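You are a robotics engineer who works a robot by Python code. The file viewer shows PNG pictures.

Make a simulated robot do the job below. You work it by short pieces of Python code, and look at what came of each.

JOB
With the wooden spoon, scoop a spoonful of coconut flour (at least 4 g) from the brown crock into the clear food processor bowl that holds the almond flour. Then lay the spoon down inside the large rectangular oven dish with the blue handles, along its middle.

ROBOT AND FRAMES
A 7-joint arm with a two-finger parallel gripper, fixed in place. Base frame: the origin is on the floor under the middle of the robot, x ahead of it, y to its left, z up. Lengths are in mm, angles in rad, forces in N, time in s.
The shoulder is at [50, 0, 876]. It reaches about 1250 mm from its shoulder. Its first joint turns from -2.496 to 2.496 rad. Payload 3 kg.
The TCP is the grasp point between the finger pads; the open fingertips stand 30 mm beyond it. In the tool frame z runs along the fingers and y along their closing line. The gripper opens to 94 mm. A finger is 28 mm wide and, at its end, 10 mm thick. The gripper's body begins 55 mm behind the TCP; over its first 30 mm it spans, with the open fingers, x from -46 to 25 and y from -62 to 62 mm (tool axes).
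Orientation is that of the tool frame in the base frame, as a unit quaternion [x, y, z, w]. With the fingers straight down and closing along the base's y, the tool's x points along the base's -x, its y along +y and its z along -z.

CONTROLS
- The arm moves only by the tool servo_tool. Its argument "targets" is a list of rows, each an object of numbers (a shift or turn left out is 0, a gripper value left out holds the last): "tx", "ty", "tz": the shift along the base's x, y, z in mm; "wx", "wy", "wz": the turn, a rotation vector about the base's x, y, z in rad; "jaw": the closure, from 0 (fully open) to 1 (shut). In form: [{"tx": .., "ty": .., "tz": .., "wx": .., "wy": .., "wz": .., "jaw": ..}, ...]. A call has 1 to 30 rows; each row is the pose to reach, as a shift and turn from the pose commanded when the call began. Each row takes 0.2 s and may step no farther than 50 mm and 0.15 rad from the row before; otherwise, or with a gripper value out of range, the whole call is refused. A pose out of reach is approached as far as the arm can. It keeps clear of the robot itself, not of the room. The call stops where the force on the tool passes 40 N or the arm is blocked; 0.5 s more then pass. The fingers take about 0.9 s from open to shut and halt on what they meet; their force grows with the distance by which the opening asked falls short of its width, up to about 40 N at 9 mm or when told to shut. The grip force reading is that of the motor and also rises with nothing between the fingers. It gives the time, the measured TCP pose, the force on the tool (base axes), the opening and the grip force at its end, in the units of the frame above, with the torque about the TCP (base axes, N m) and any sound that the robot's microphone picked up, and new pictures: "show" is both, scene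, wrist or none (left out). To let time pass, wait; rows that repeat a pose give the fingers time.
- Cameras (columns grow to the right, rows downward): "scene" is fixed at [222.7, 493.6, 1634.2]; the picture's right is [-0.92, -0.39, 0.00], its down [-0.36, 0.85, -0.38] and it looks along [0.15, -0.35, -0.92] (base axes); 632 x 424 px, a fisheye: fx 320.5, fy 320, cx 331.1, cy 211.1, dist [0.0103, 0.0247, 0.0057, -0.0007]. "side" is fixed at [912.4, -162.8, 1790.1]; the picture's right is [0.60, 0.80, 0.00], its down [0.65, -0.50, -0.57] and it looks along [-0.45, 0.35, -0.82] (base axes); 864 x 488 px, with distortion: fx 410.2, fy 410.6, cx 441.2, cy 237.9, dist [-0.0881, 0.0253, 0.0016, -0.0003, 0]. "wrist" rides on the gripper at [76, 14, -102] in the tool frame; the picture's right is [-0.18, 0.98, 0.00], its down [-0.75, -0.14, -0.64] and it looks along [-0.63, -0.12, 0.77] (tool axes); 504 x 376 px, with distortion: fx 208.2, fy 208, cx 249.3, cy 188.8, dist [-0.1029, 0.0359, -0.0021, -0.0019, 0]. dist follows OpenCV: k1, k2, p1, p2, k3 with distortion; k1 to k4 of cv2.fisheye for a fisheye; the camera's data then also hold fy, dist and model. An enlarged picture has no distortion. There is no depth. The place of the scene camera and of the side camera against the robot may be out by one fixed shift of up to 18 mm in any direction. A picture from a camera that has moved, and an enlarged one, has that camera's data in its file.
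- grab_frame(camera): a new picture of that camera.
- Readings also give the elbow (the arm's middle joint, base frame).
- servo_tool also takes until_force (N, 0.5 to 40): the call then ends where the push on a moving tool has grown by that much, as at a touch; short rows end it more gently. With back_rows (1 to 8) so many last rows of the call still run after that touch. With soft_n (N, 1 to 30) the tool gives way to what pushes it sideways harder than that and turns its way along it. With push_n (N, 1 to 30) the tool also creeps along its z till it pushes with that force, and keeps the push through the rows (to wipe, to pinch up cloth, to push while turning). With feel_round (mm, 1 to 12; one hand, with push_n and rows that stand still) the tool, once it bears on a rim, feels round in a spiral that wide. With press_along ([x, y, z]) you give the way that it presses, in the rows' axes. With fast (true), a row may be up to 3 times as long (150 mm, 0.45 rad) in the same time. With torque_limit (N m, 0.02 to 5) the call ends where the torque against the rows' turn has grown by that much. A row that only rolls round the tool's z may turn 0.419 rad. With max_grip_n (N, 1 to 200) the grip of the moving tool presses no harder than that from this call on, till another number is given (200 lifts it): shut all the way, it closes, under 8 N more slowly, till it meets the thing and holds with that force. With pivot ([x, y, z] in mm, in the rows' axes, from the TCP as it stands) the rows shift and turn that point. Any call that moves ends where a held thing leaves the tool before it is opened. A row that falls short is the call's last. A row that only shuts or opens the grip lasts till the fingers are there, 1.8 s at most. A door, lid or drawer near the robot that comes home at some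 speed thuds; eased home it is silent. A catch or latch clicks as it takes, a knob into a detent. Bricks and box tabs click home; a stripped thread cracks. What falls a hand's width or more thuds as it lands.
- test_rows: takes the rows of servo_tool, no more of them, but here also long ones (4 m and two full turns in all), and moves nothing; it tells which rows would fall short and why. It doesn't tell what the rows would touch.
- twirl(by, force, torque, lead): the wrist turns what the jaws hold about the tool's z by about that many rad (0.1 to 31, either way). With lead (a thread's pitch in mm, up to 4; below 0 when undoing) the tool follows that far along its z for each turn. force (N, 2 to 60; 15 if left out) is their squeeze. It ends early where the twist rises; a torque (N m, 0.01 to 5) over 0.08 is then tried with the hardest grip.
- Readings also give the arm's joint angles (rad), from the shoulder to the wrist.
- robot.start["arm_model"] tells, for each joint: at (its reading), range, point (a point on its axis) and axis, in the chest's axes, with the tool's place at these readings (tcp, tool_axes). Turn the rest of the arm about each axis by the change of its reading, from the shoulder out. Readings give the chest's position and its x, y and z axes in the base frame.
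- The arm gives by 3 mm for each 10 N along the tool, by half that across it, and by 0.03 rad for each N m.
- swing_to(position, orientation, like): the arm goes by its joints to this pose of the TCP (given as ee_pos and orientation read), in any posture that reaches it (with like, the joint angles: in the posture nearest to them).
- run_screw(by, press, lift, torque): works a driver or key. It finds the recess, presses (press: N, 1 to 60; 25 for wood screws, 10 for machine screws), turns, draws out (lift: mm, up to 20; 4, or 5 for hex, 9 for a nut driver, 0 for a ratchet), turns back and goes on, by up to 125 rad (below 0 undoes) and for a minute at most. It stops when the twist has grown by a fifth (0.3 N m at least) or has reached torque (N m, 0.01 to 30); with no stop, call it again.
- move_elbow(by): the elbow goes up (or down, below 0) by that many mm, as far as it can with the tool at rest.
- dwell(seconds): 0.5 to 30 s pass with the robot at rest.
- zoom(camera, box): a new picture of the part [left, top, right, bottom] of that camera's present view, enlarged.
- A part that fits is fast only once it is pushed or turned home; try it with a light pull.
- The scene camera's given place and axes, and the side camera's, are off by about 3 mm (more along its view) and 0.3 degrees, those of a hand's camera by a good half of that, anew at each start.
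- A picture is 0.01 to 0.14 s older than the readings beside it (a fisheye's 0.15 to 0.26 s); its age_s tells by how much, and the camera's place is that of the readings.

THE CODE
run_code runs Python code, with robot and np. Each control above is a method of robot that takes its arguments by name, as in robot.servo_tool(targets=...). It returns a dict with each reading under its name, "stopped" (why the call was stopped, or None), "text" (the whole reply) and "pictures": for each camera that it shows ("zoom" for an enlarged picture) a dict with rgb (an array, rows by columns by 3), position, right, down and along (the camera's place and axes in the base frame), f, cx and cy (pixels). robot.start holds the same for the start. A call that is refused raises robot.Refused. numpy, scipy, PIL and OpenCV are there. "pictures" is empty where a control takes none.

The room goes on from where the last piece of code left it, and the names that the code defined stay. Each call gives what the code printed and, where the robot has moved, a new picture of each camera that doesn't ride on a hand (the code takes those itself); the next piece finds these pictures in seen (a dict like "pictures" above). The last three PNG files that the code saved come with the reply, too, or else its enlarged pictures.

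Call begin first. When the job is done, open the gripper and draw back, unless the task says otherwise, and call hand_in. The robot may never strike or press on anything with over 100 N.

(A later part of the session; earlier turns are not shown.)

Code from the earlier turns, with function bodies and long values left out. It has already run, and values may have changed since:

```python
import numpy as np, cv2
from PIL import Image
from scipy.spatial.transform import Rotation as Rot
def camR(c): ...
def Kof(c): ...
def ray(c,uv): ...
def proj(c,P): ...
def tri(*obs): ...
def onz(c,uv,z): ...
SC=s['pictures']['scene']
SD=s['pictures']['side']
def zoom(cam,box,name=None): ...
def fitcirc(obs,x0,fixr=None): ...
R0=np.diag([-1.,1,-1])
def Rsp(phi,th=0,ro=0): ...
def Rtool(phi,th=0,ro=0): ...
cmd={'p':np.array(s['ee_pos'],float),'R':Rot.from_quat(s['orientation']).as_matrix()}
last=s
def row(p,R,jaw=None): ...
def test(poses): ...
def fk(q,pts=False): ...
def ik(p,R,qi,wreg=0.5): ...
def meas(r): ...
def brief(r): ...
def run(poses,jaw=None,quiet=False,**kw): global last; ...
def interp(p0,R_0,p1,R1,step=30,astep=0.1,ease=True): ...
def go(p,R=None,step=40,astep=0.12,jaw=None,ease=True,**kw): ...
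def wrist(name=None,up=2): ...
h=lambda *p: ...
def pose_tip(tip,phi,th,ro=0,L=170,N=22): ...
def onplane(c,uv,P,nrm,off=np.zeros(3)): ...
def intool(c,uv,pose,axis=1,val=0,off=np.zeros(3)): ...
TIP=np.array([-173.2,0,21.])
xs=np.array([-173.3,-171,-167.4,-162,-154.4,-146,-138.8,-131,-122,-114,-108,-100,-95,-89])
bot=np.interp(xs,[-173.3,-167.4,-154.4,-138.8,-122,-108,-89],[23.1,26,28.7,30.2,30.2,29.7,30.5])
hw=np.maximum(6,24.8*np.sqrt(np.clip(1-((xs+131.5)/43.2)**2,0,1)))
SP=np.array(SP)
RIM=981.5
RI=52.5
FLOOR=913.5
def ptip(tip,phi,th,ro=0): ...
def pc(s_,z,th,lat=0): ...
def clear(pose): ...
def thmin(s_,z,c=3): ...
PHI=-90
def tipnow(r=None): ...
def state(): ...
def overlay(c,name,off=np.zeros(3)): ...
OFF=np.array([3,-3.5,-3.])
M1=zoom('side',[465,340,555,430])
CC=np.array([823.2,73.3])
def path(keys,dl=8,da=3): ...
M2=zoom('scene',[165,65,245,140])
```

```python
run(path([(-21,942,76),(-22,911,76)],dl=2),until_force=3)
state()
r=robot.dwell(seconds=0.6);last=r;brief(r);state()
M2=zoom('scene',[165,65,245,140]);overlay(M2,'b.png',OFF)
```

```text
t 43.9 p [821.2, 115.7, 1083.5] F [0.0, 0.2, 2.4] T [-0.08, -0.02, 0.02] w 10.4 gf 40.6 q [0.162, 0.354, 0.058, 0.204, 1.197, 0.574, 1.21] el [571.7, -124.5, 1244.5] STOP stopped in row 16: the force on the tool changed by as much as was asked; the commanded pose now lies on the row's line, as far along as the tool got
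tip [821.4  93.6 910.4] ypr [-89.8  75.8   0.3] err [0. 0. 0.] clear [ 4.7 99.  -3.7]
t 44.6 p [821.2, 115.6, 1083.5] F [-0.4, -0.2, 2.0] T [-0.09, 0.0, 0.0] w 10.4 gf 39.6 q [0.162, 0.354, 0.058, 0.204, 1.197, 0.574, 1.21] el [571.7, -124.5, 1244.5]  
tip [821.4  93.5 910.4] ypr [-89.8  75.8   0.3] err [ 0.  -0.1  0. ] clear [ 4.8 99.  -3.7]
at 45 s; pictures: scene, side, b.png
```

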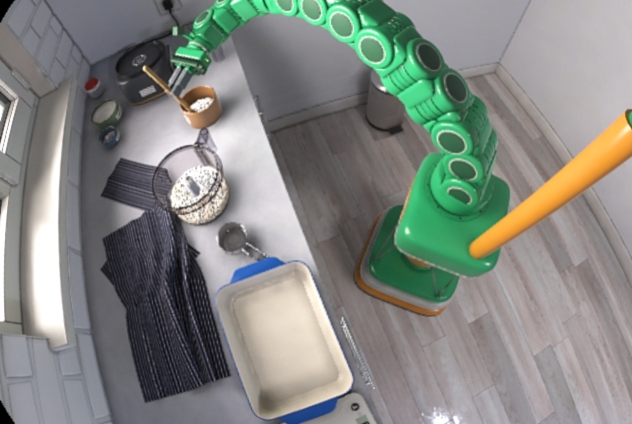

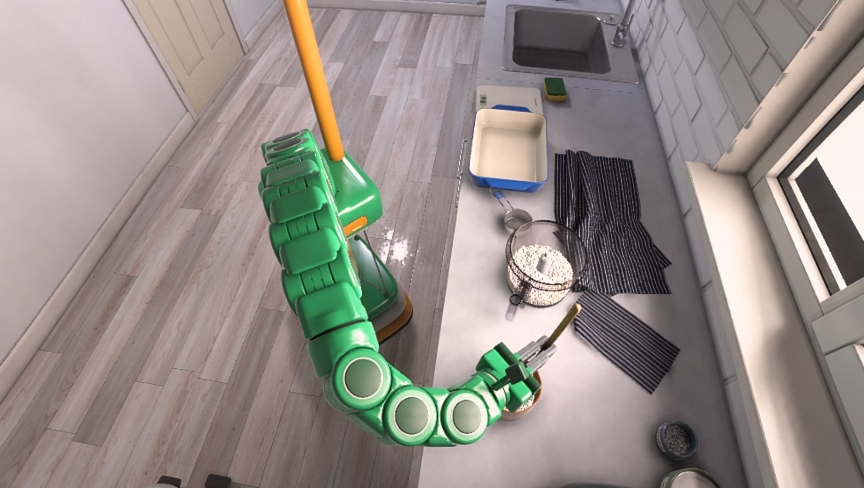

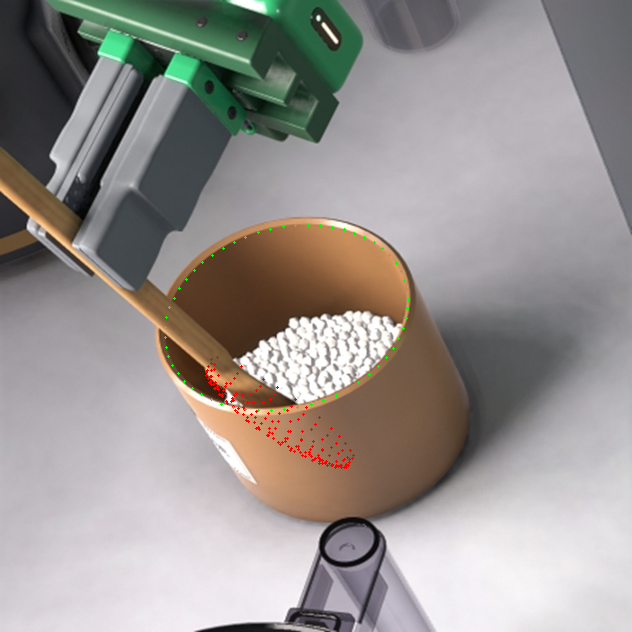

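```python
run(path([(-21,910.5,76),(-20,912.5,75),(-10,913,67.5),(0,913.5,61.5),(10,914,55.5)],dl=3,da=2),until_force=3)
state()
if not last['stopped']:
    run(path([(10,914,55.5),(20,914.8,50.5),(30,915.5,46)],dl=3,da=2),until_force=3)
    state()
M2=zoom('scene',[165,65,245,140]);overlay(M2,'b.png',OFF)
M1=zoom('side',[465,340,555,430],'a.png')
```

```text
t 52.0 p [824.9, 146.1, 1069.9] F [0.1, -0.2, 0.1] T [-0.02, -0.01, 0.0] w 10.4 gf 40.2 q [0.208, 0.333, -0.049, 0.182, 1.012, 0.531, 1.367] el [565.3, -75.3, 1285.7]  
tip [824.7  65.7 915.1] ypr [-90.1  55.6  -0.1] err [1.7 2.  1.3] clear [ 3.4 33.1  0.3]
t 54.2 p [825.0, 148.2, 1056.0] F [0.0, -0.7, -1.2] T [0.04, -0.02, -0.01] w 10.4 gf 40.5 q [0.23, 0.33, -0.096, 0.168, 0.911, 0.522, 1.445] el [563.0, -51.7, 1292.4]  
tip [825.1  43.9 916.1] ypr [-89.9  46.4  -0.2] err [ 1.8 -0.3  1.3] clear [ 5.4 20.2  1.1]
at 55 s; pictures: scene, side, b.png, a.png
```

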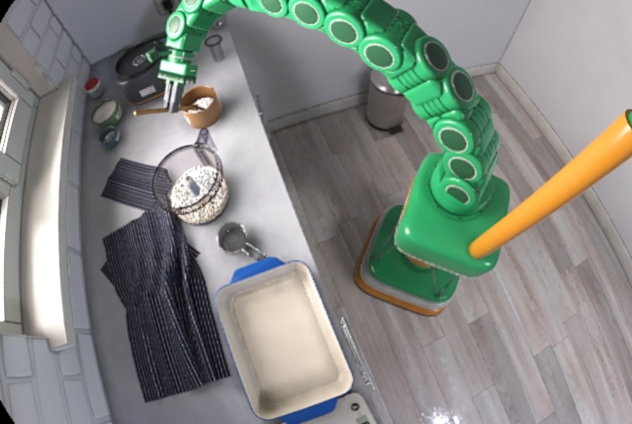

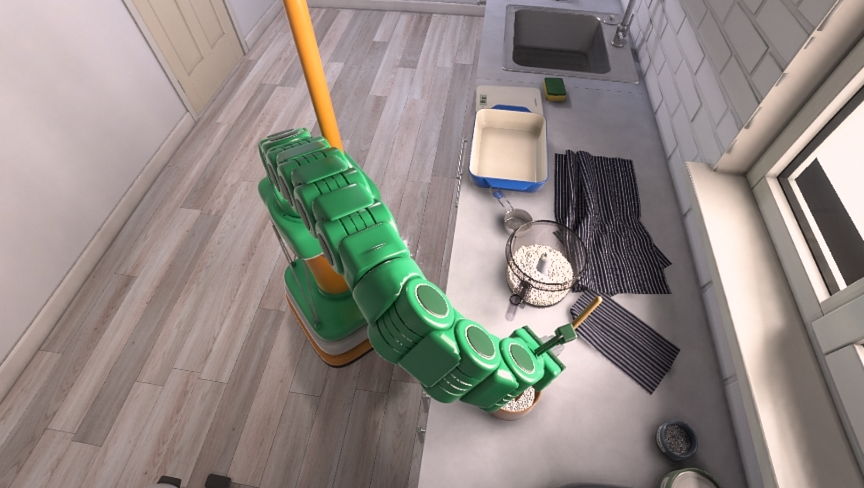

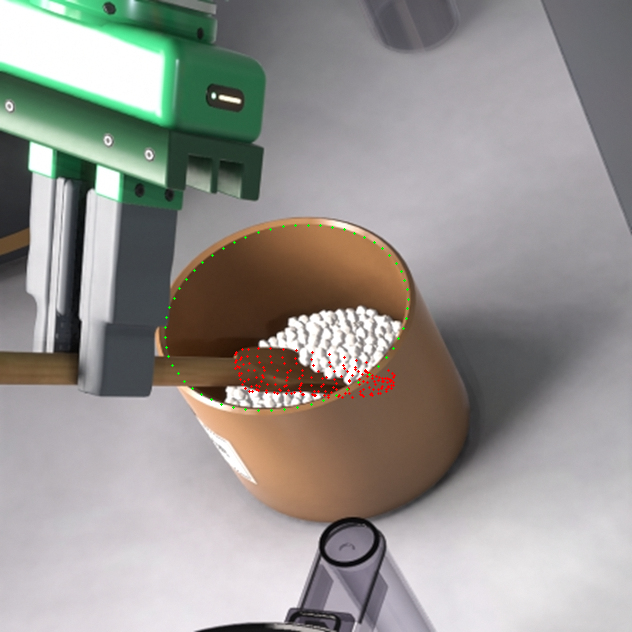

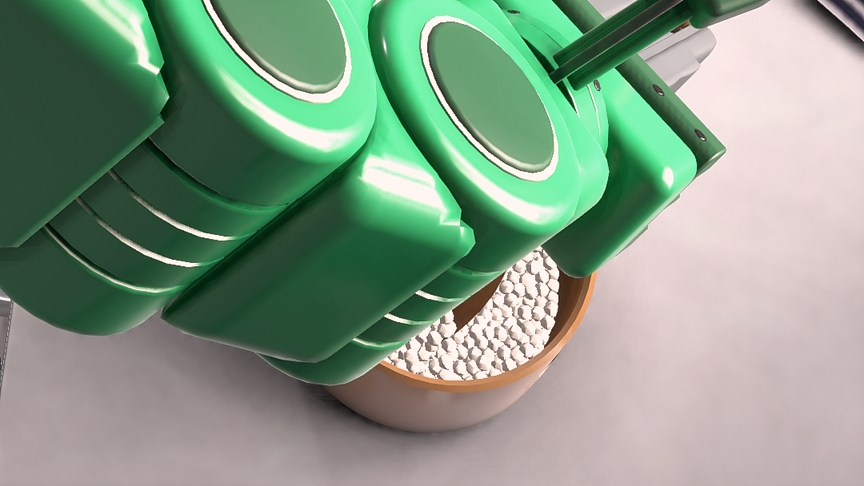

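```python
cmd['p']=cmd['p']+[1.5,0,0.7]
run(path([(30,915.5,46),(40,916,42),(48,916.3,39.3)],dl=2,da=1.5),until_force=2.5)
state()
r=robot.dwell(seconds=0.6);last=r;brief(r)
M2=zoom('scene',[165,65,245,140]);overlay(M2,'b.png',OFF)
M1=zoom('side',[465,340,555,430]);overlay(M1,'a.png',np.array([0.8,-6,-3.]))
```

```text
t 61.5 p [823.2, 147.0, 1042.7] F [0.1, 0.7, -1.4] T [0.05, -0.03, 0.01] w 10.4 gf 40.8 q [0.248, 0.328, -0.129, 0.162, 0.833, 0.513, 1.494] el [565.8, -35.7, 1298.7]  
tip [822.5  27.1 916. ] ypr [-90.3  39.7  -0.1] err [0.  1.  0.4] clear [3.8 4.1 0.8]
t 62.2 p [823.1, 147.0, 1042.5] F [0.5, 1.0, 0.2] T [0.04, 0.0, 0.0] w 10.4 gf 40.2 q [0.248, 0.328, -0.129, 0.162, 0.833, 0.513, 1.496] el [565.8, -35.7, 1298.7]
at 63 s; pictures: scene, side, b.png, a.png
```

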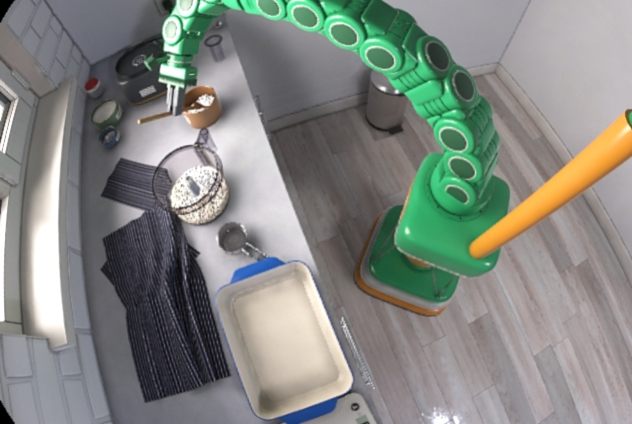

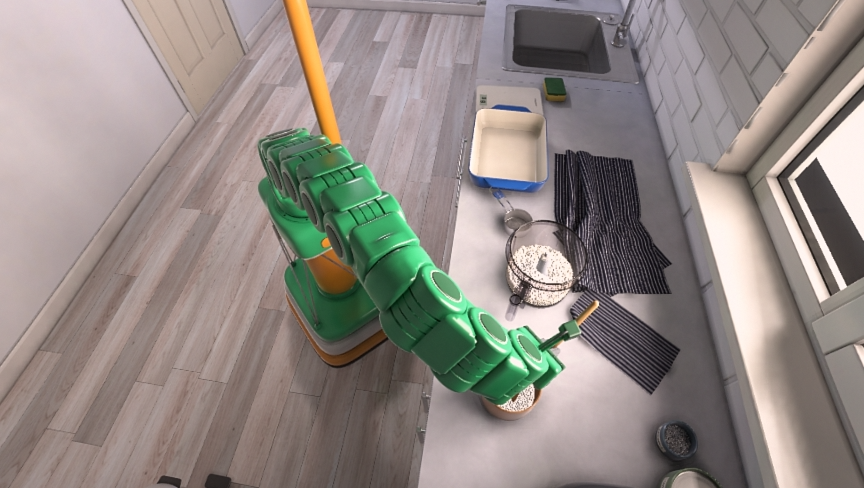

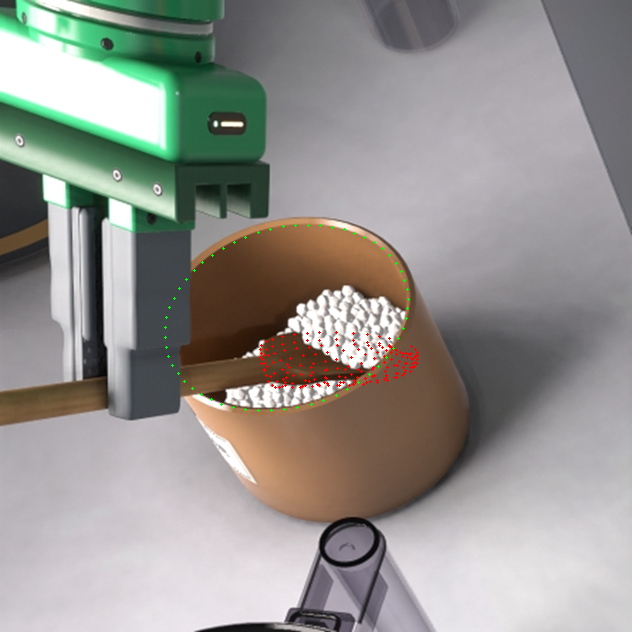

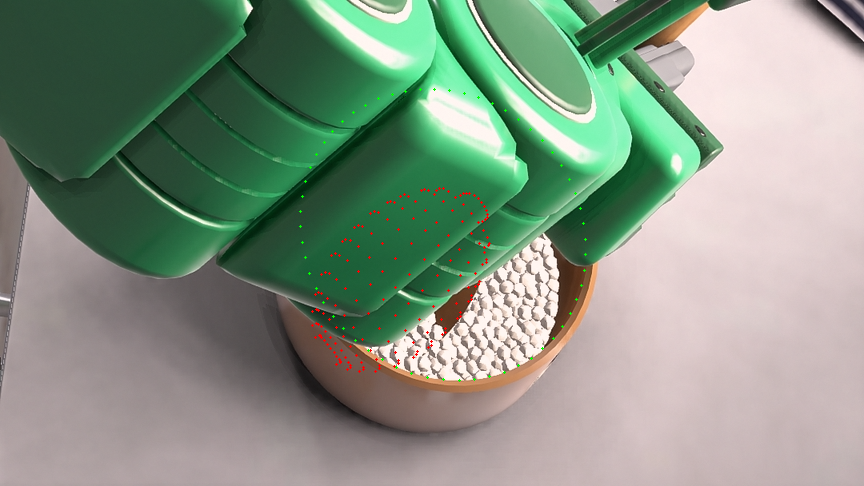

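```python
run(path([(48,916.3,39.3),(51,917,38.3),(51,925,35.2),(51,935,31),(51,945,26.5)],dl=2,da=1.2),until_force=2.5)
state()
M2=zoom('scene',[165,65,245,140]);overlay(M2,'b.png',OFF)
M1=zoom('side',[465,340,555,430],'a.png')
```

```text
t 70.7 p [822.6, 167.5, 1040.1] F [-0.5, -0.5, -1.3] T [0.04, 0.01, -0.01] w 10.4 gf 39.3 q [0.248, 0.332, -0.188, 0.124, 0.67, 0.525, 1.669] el [559.8, 8.8, 1300.9]  
tip [822.1  22.5 943. ] ypr [-90.2  26.9  -0.1] err [-0.6 -0.4 -1. ] clear [ 3.6  0.  27.6]
at 71 s; pictures: scene, side, b.png, a.png
```

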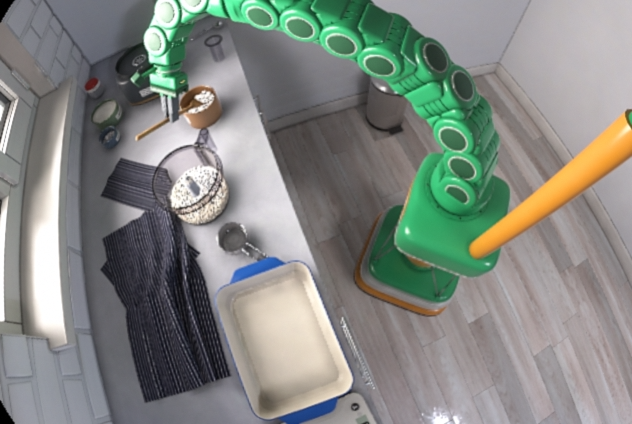

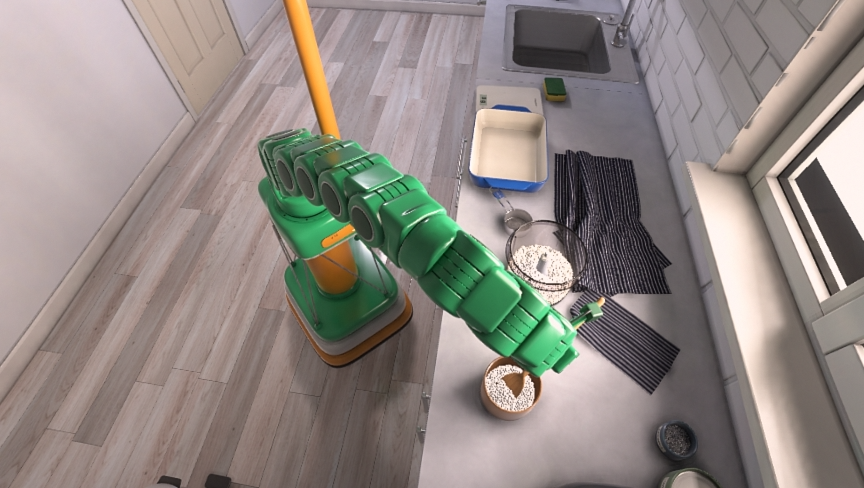

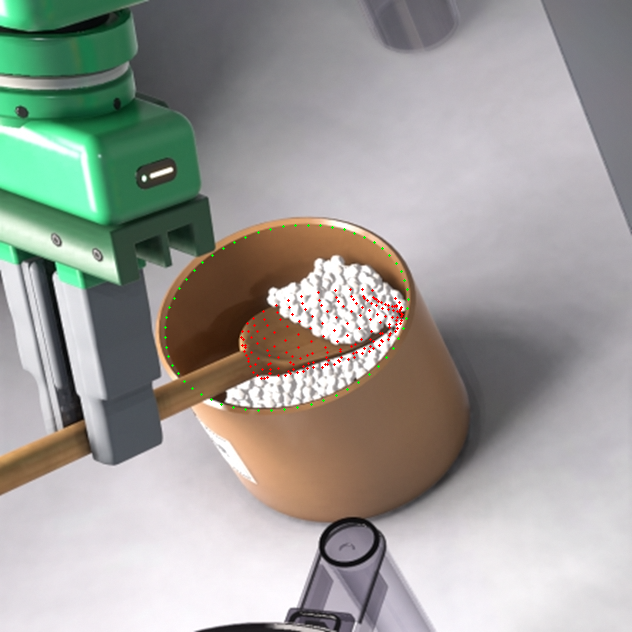

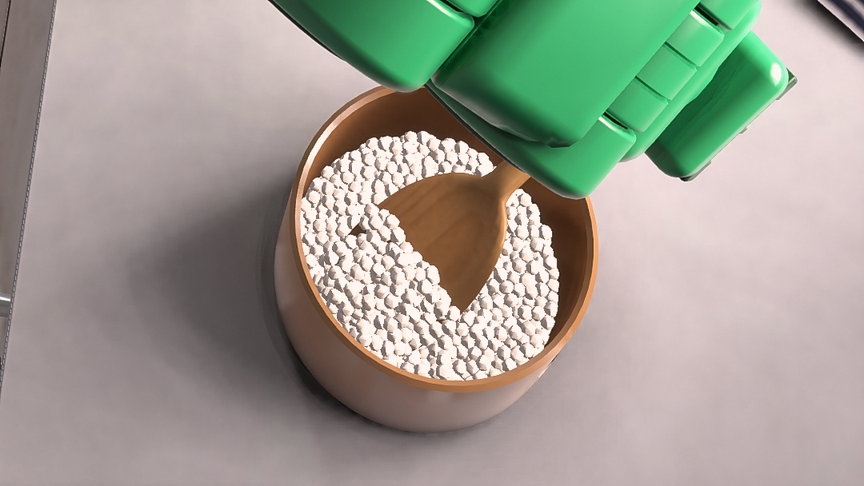

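```python
run(path([(51,945,26.5),(50.5,955,21),(50,963,16.5)],dl=2,da=1.0),until_force=2.5)
state()
M2=zoom('scene',[165,65,245,140],'b.png')
M1=zoom('side',[465,340,555,430],'a.png')
```

```text
t 78.1 p [821.4, 185.4, 1033.3] F [0.0, -0.9, -1.4] T [0.05, -0.01, -0.01] w 10.4 gf 40.1 q [0.236, 0.344, -0.229, 0.089, 0.517, 0.548, 1.798] el [564.7, 45.5, 1295.2]  
tip [821.4  25.4 963.7] ypr [-90.   16.6   0. ] err [-1.8  2.   1. ] clear [ 2.8  3.1 47.1]
at 79 s; pictures: scene, side, b.png, a.png
```

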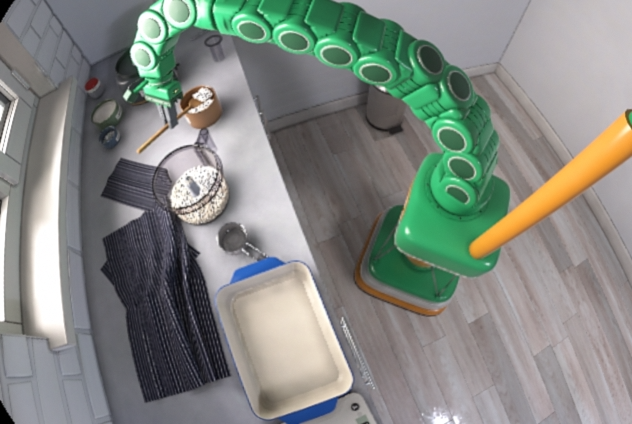

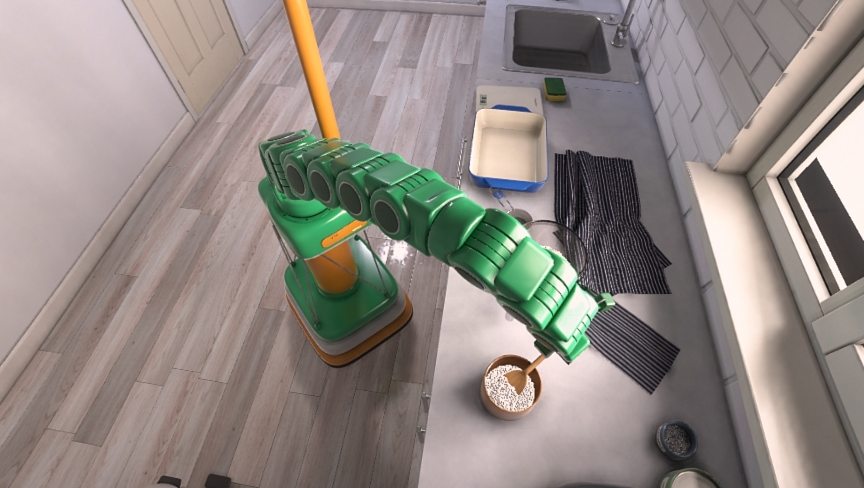

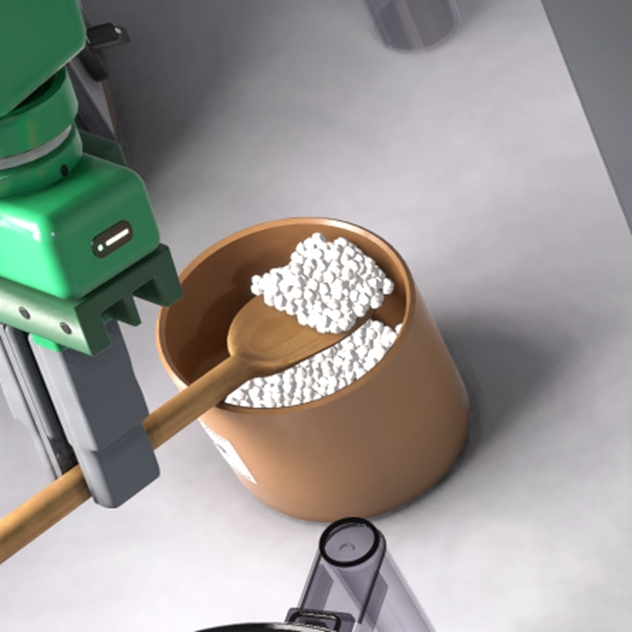

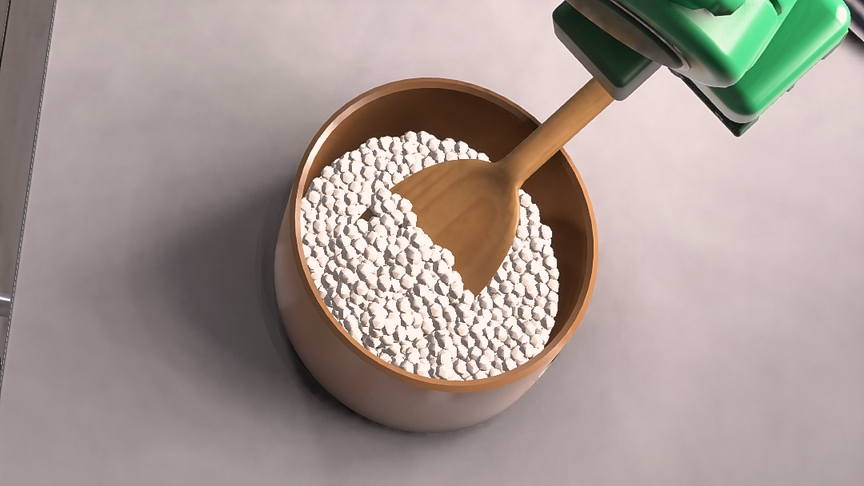

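```python
run(path([(50,963,16.5),(47,975,11),(44,987,5),(42,998,0)],dl=2.5,da=1.0))
state()
N2=zoom('scene',[175,70,235,125],'b.png')
N1=zoom('side',[480,355,545,420],'a.png')
Np=meas(last)
```

```text
t 82.8 p [821.7, 204.8, 1019.2] F [0.1, 0.1, -1.1] T [0.03, -0.01, -0.02] w 10.4 gf 39.8 q [0.08, 0.377, -0.215, 0.04, 0.183, 0.604, 1.927] el [571.0, 113.0, 1272.7]  
tip [821.9  31.6 998.2] ypr [-89.9   0.    0. ] err [-1.5  0.3  0.2] clear [ 7.9 18.1 75.2]
at 83 s; pictures: scene, side, b.png, a.png
```

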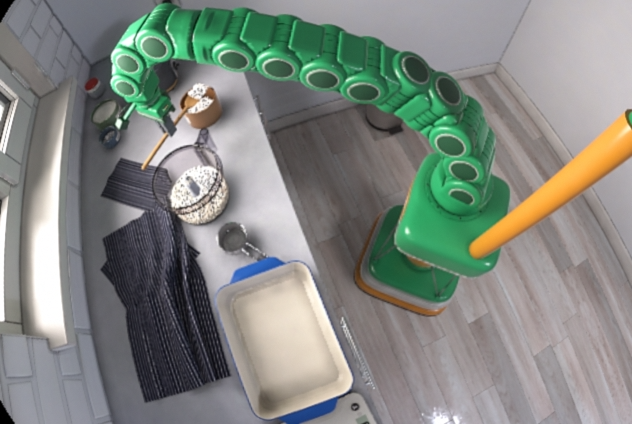

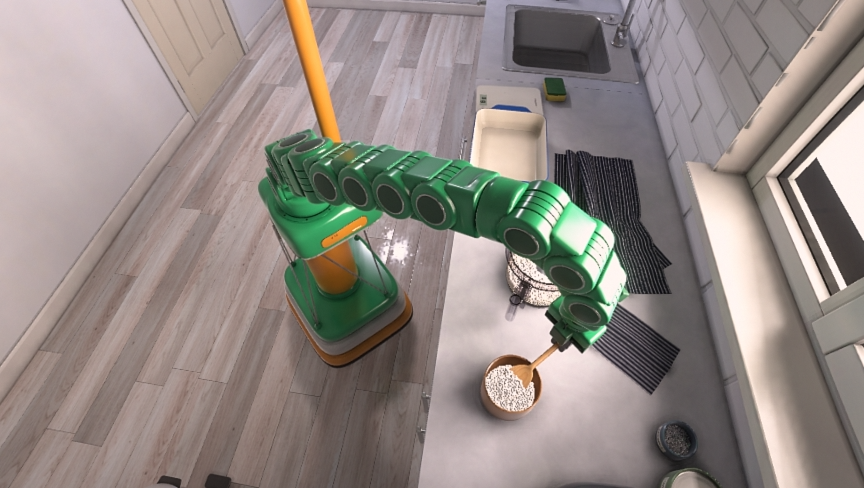

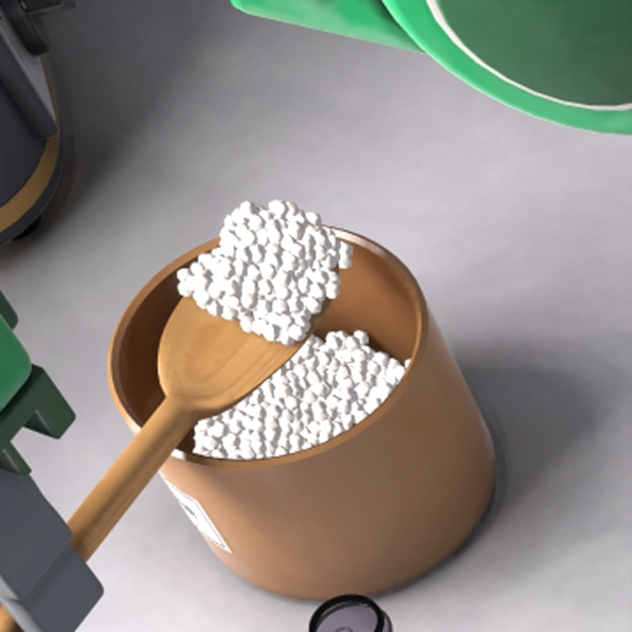

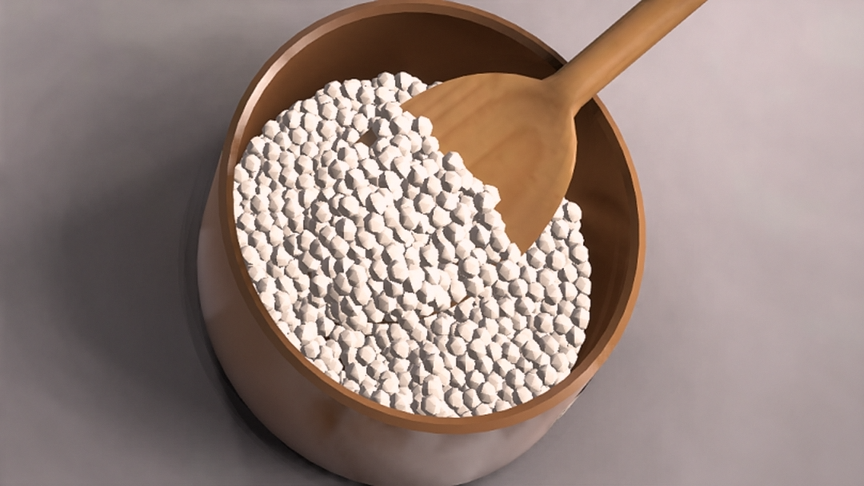

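```python
run(path([(42,998,0),(28,1006,-3)],dl=2.5,da=1.0),quiet=True)
ps=[]
for i in range(3): ps+=[pc(28+3,1006,-3),pc(28-3,1006,-3)]
for i in range(3): ps+=[pc(28,1006,-3,3),pc(28,1006,-3,-3)]
ps+=[pc(28,1006,-3)]*3
run(ps);state()
N2=zoom('scene',[175,70,235,125],'b.png')
N1=zoom('side',[480,355,545,420],'a.png')
Np=meas(last)
```

```text
t 87.8 p [821.8, 220.7, 1018.2] F [-0.7, -0.3, -1.8] T [0.06, 0.02, 0.05] w 10.4 gf 39.9 q [-0.012, 0.38, -0.18, 0.04, 0.105, 0.609, 1.939] el [567.8, 133.3, 1273.4]  
tip [ 821.9   46.7 1005.3] ypr [-90.   -2.7   0.2] err [-1.4  1.3  0.3] clear [10.4 33.4 68.9]
at 88 s; pictures: scene, side, b.png, a.png
```

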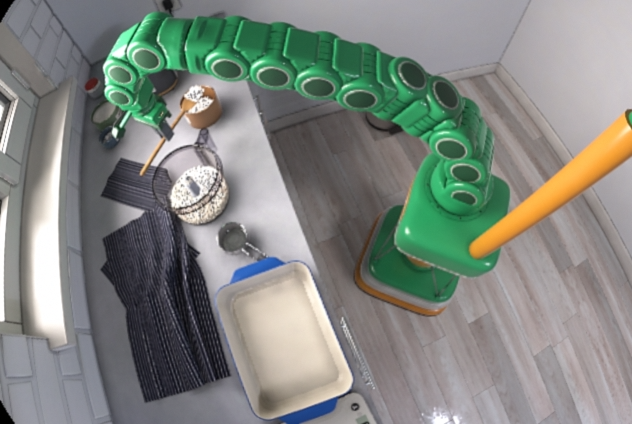

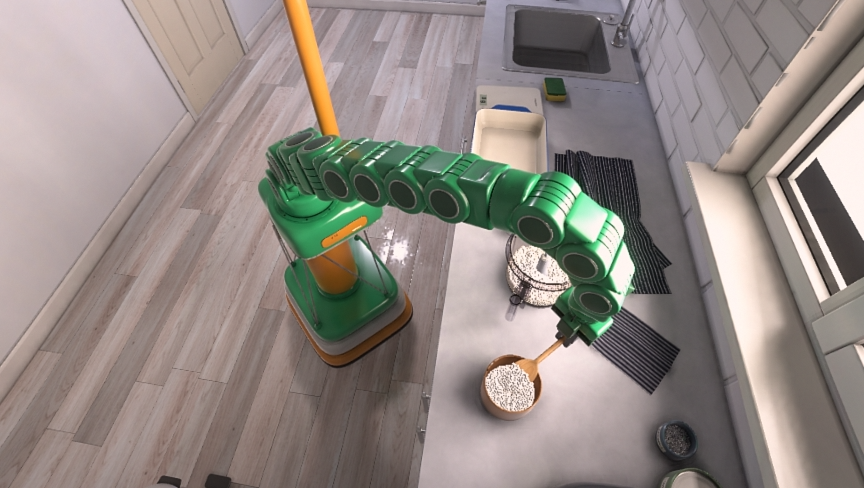

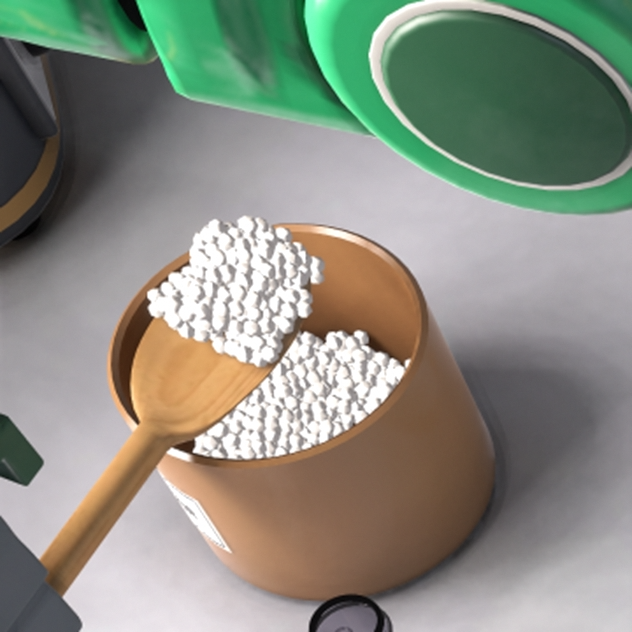

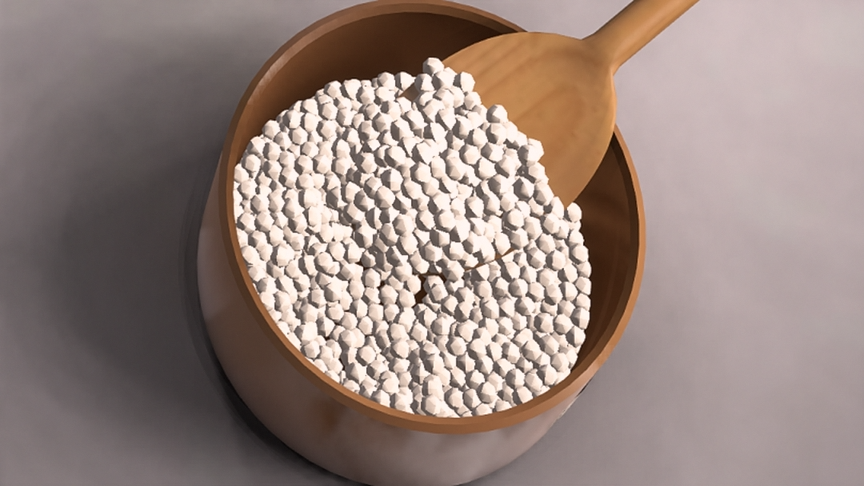

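```python
FC=np.array([667.,315.])
def pf(s_,z,th,phi,ro=0,lat=0):
    u=np.array([np.cos(np.radians(phi)),np.sin(np.radians(phi))]);v=np.array([-u[1],u[0]])
    return ptip([*(FC+u*s_+v*lat),z],phi,th,ro)
for phi in (-60,-68,-75,-85):
    print(phi,test([ptip([815,35,1070],-88,-2),ptip([770,130,1075],-80,-2),pf(42,1075,-2,phi),pf(42,1055,10,phi),pf(42,1025,40,phi),pf(42,1010,65,phi),pf(42,1010,85,phi),pf(42,1070,60,phi)]))
# heap height from the two views
for a,b in [((432,66),(297,358)),((432,66),(157,298))]:
    print(tri((N1,a),(N2,b)))
```

```text
-60 every row is in reach
-68 every row is in reach
-75 every row is in reach
-85 every row is in reach
(array([ 794.189,   94.535, 1004.568]), array([5.7, 5.7]))
(array([ 809.757,   98.676, 1034.41 ]), array([12., 12.]))
at 88 s; pictures: scene, side
```

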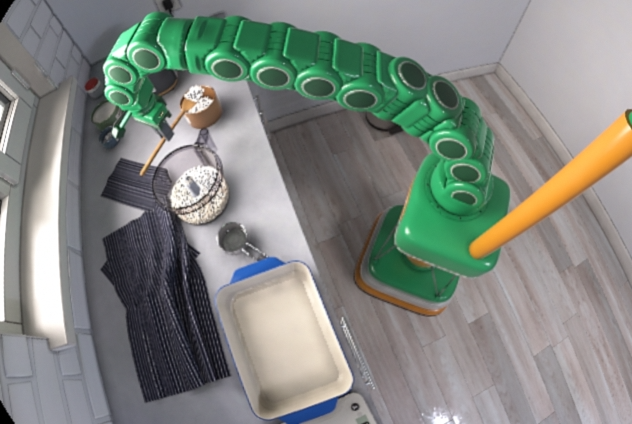

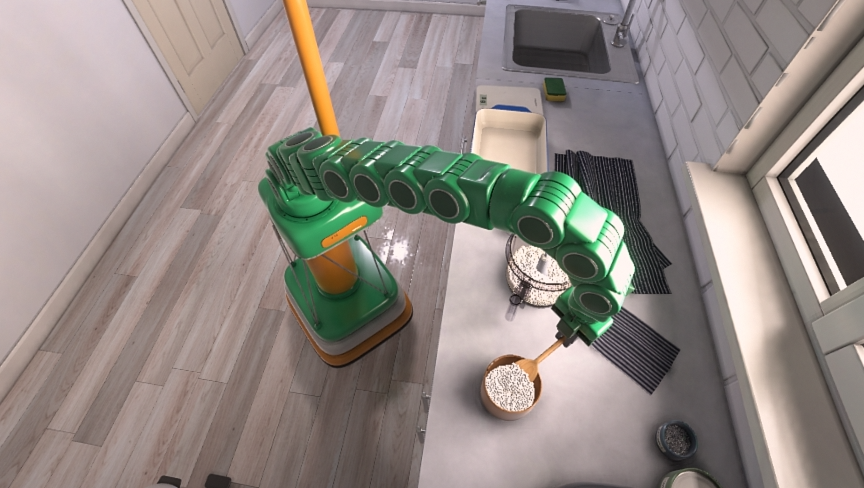

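```python
go(*ptip([815,38,1070],-88,-2),step=8,astep=0.03)
state()
go(*ptip([765,135,1075],-80,-2),step=9,astep=0.03)
state()
def zat(cam,P,half,name=None):
    c=proj(SD if cam=='side' else SC,P)[0]
    return zoom(cam,[c[0]-half,max(0,c[1]-half),c[0]+half,c[1]+half],name)
p,R=meas(last);Hc=p+R@np.array([-145,0,15.])
K1=zat('side',Hc,40,'a.png');K2=zat('scene',Hc,28,'b.png');Kp=meas(last)
```

```text
t 90.9 p [807.5, 212.4, 1084.3] F [0.1, 0.4, -0.8] T [0.04, 0.0, -0.01] w 10.4 gf 39.6 q [-0.093, 0.36, -0.119, 0.028, 0.082, 0.648, 1.869] el [552.0, 131.5, 1312.8]  
tip [ 813.5   38.7 1069. ] ypr [-88.1  -1.9   0.4] err [-1.4  0.7 -0.6] clear [ 75.2  83.2 136.8]
t 95.4 p [734.3, 307.4, 1089.5] F [0.2, -0.8, -0.3] T [-0.01, -0.01, -0.04] w 10.4 gf 40.1 q [-0.175, 0.298, -0.162, 0.113, 0.175, 0.59, 1.868] el [490.0, 194.8, 1357.9]  
tip [ 763.2  136.1 1073.5] ypr [-80.4  -1.6   0.2] err [-0.5  1.2 -0.4] clear [ 93.1  99.  142.5]
at 95 s; pictures: scene, side, a.png, b.png
```

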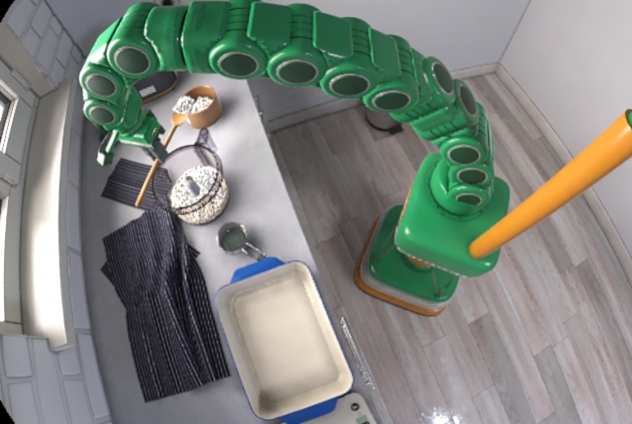

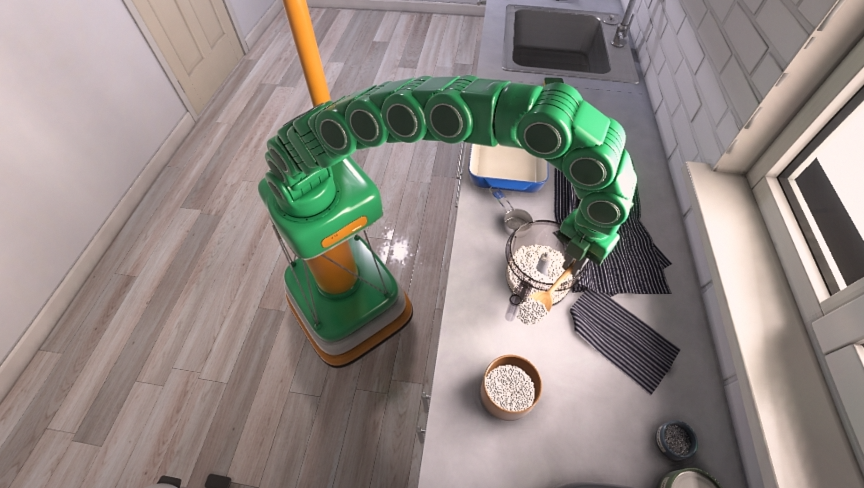

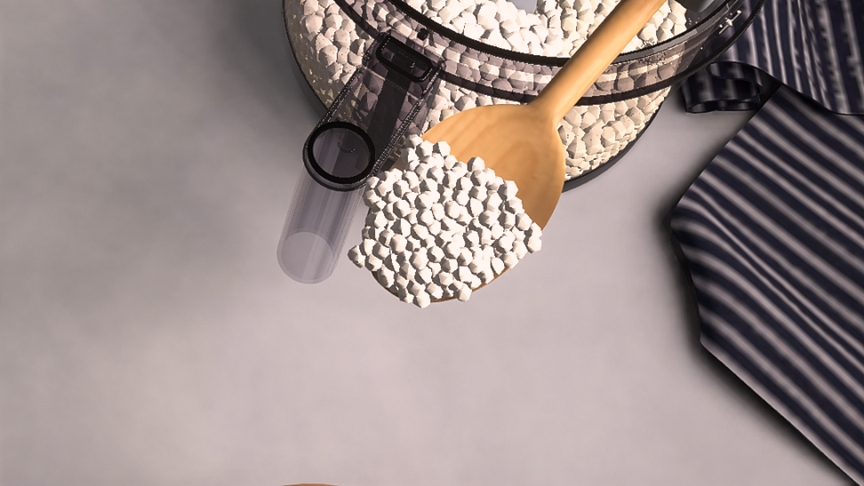

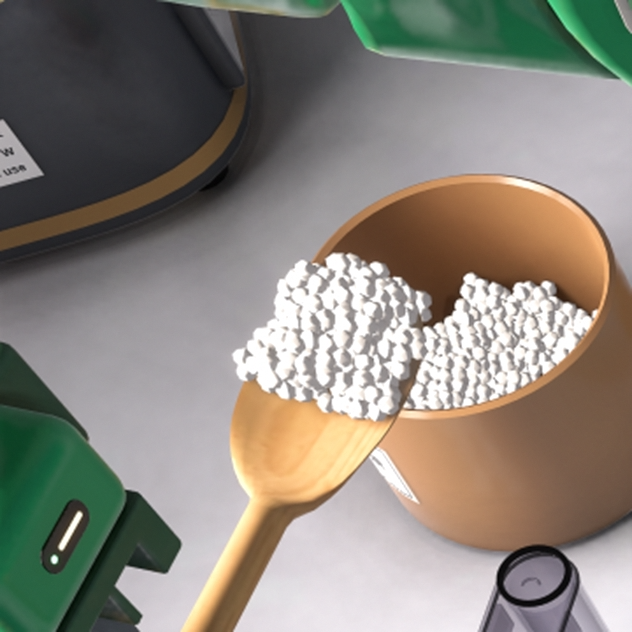

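```python
for uv in [(340,254),(300,262),(380,264),(282,285),(415,290)]:
    print(uv,[intool(K2,uv,Kp,1,v_,OFF).round(1) for v_ in (0,10)])
poly=np.array([intool(K1,uv,Kp,2,15,np.array([0.8,-6,-3.]))[:2] for uv in [(412,137),(448,143),(482,160),(517,183),(543,240),(505,268),(468,298),(420,306),(385,285),(349,255),(364,225),(366,180),(395,168)]])
print(poly.round(0).tolist(),cv2.contourArea(poly.astype(np.float32)))
PF=-70
go(*pf(42,1070,-2,PF),step=9,astep=0.03)
state()
p,R=meas(last);Hc=p+R@np.array([-145,0,15.])
def ov2(c,name,off):
    im=c['rgb'].copy();p,R=meas(last)
    for uv in proj(c,SP[:182:3]@R.T+p-off): cv2.circle(im,(int(round(uv[0])),int(round(uv[1]))),1,(255,0,0),-1)
    a=np.linspace(0,2*np.pi,60)
    for uv in proj(c,np.c_[FC[0]+82*np.cos(a),FC[1]+82*np.sin(a),1035+0*a]-off): cv2.circle(im,(int(round(uv[0])),int(round(uv[1]))),1,(0,255,0),-1)
    Image.fromarray(im).save(name)
OFFS=np.array([0.8,-6,-3.])
K1=zoom('side',[490,205,600,320]);ov2(K1,'a.png',OFFS)
K2=zoom('scene',[135,125,245,235]);ov2(K2,'b.png',OFF)
```

```text
(340, 254) [array([-165.1,    0. ,    1.9]), array([-173.9,   10. ,   13.6])]
(300, 262) [array([-150.7,   -0. ,  -10. ]), array([-159.2,   10. ,    1.5])]
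(380, 264) [array([-176.2,   -0. ,   17.7]), array([-185.3,   10. ,   29.8])]
(282, 285) [array([-140.4,   -0. ,  -11.8]), array([-148.7,   10. ,   -0.4])]
(415, 290) [array([-182.6,   -0. ,   35.7]), array([-191.8,   10. ,   48.2])]
[[-127.0, -25.0], [-121.0, -15.0], [-118.0, -4.0], [-117.0, 9.0], [-128.0, 26.0], [-144.0, 23.0], [-160.0, 20.0], [-172.0, 11.0], [-174.0, -1.0], [-174.0, -15.0], [-162.0, -18.0], [-149.0, -27.0], [-140.0, -22.0]] 2304.6087756778043
t 102.5 p [621.9, 440.2, 1085.5] F [0.1, 0.0, -1.4] T [0.02, 0.03, -0.02] w 10.4 gf 39.9 q [-0.314, 0.262, -0.227, 0.157, 0.29, 0.559, 1.901] el [408.3, 280.1, 1371.5]  
tip [ 680.8  276.8 1069.3] ypr [-70.2  -1.6   0.1] err [-0.   1.3  0.6] clear [209.4  99.  138.6]
at 103 s; pictures: scene, side, a.png, b.png
```

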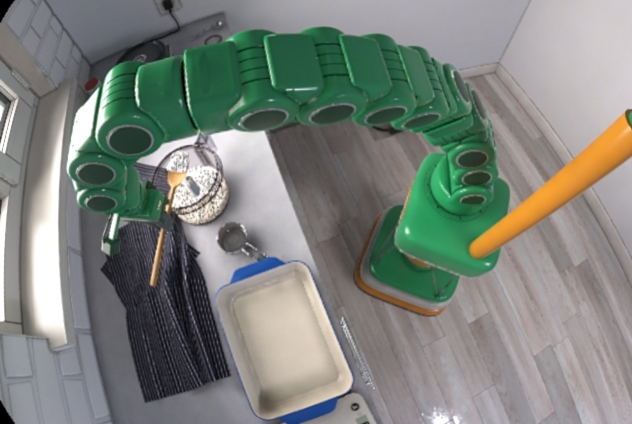

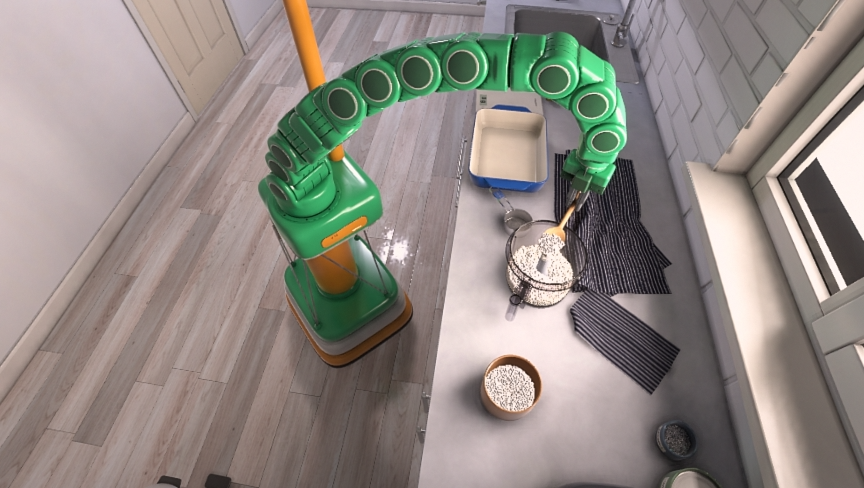

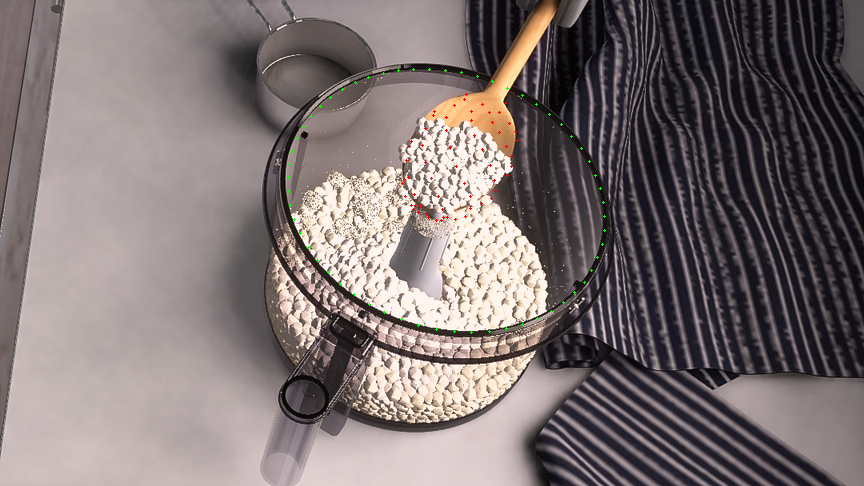

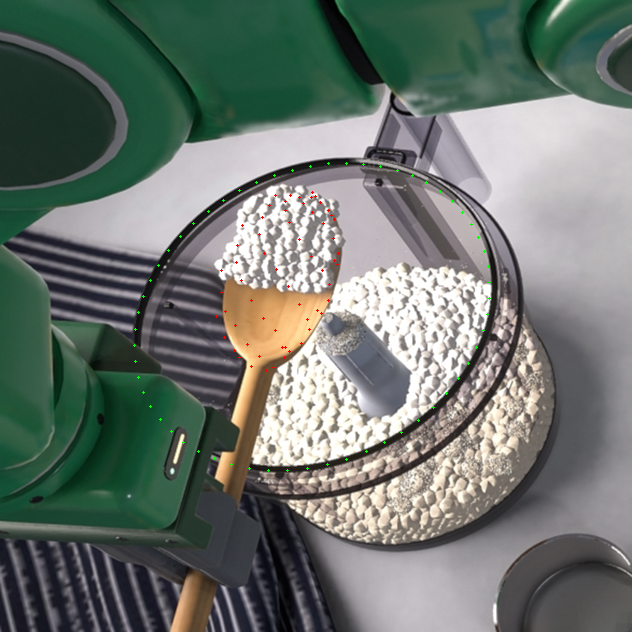

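```python
def pathf(keys,dl=4,da=2):
    out=[]
    for a,b in zip(keys[:-1],keys[1:]):
        a=np.array(a,float);b=np.array(b,float)
        n=max(1,int(np.ceil(max(np.linalg.norm((b-a)[:2])/dl,np.abs((b-a)[2:]).max()/da))))
        for i in range(1,n+1):
            k=a+(b-a)*i/n; out.append(pf(k[0],k[1],k[2],PF,k[3] if len(k)>3 else 0))
    return out
run(pathf([(42,1070,-2),(42,1052,4),(44,1036,16),(46,1022,30),(46,1012,45)]));state()
K1=zoom('side',[490,205,600,320],'a.png')
K2=zoom('scene',[135,125,245,235],'b.png')
```

```text
t 108.1 p [645.6, 374.4, 1149.4] F [-0.5, 0.1, -1.1] T [0.03, -0.01, -0.01] w 10.4 gf 39.8 q [-0.414, 0.225, 0.119, 0.248, 0.6, 0.513, 1.447] el [468.0, 99.1, 1393.8]  
tip [ 682.7  273.8 1011.8] ypr [-69.8  45.2   0.2] err [-0.3  1.5  0.1] clear [188.2  99.   96.7]
at 109 s; pictures: scene, side, a.png, b.png
```

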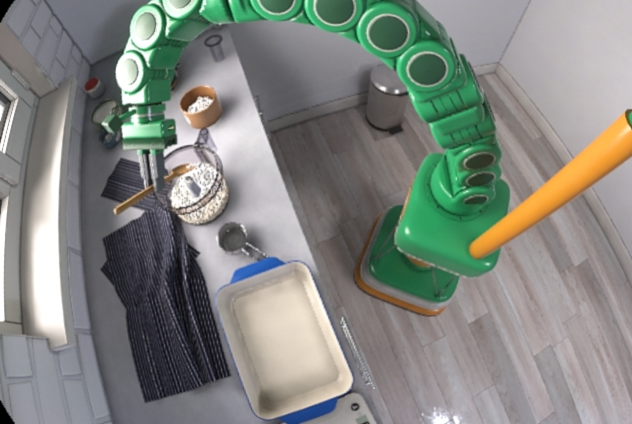

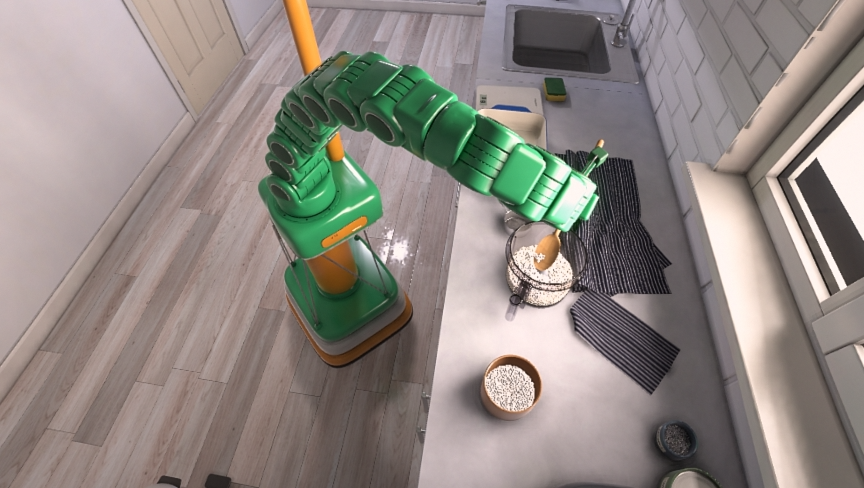

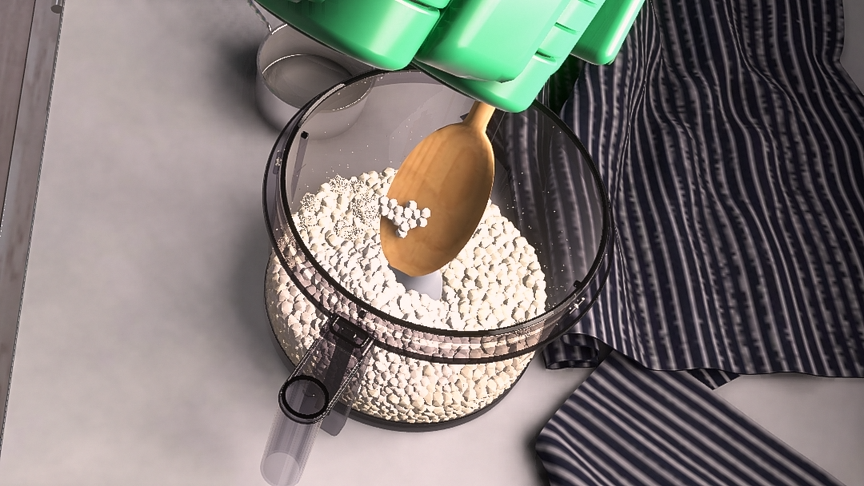

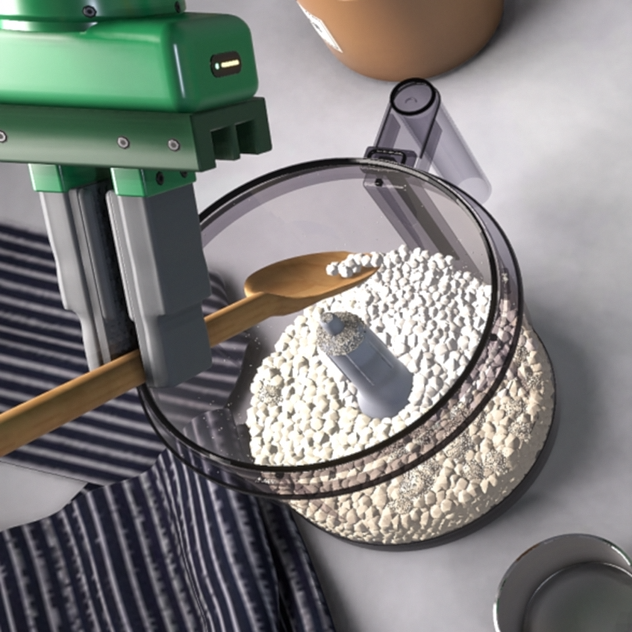

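```python
run(pathf([(46,1012,45),(45,1004,60),(43,1000,78)],da=2.5));state()
r=robot.dwell(seconds=1);last=r
K2=zoom('scene',[135,125,245,235],'b.png')
run(pathf([(43,1000,78),(45,1010,55),(44,1035,38)],dl=5,da=3.5));state()
K1=zoom('side',[490,205,600,320],'a.png')
```

```text
t 112.0 p [675.6, 289.4, 1175.0] F [0.8, -0.4, 0.2] T [-0.01, 0.0, 0.02] w 10.4 gf 39.2 q [-0.466, 0.26, 0.36, 0.23, 0.789, 0.604, 1.264] el [518.1, -18.0, 1306.3]  
tip [ 680.5  275.7 1001.1] ypr [-70.   78.3  -0.2] err [-0.8  0.3  1.2] clear [188.6  99.   87.1]
t 116.2 p [638.6, 391.8, 1158.4] F [-0.1, 0.2, -0.8] T [0.02, 0.02, -0.04] w 10.4 gf 40.1 q [-0.398, 0.223, 0.058, 0.234, 0.579, 0.518, 1.532] el [457.0, 128.2, 1409.1]  
tip [ 681.   276.8 1034.2] ypr [-69.8  38.5   0.2] err [-1.2  2.   0.2] clear [196.9  99.  119. ]
at 116 s; pictures: scene, side, b.png, a.png
```

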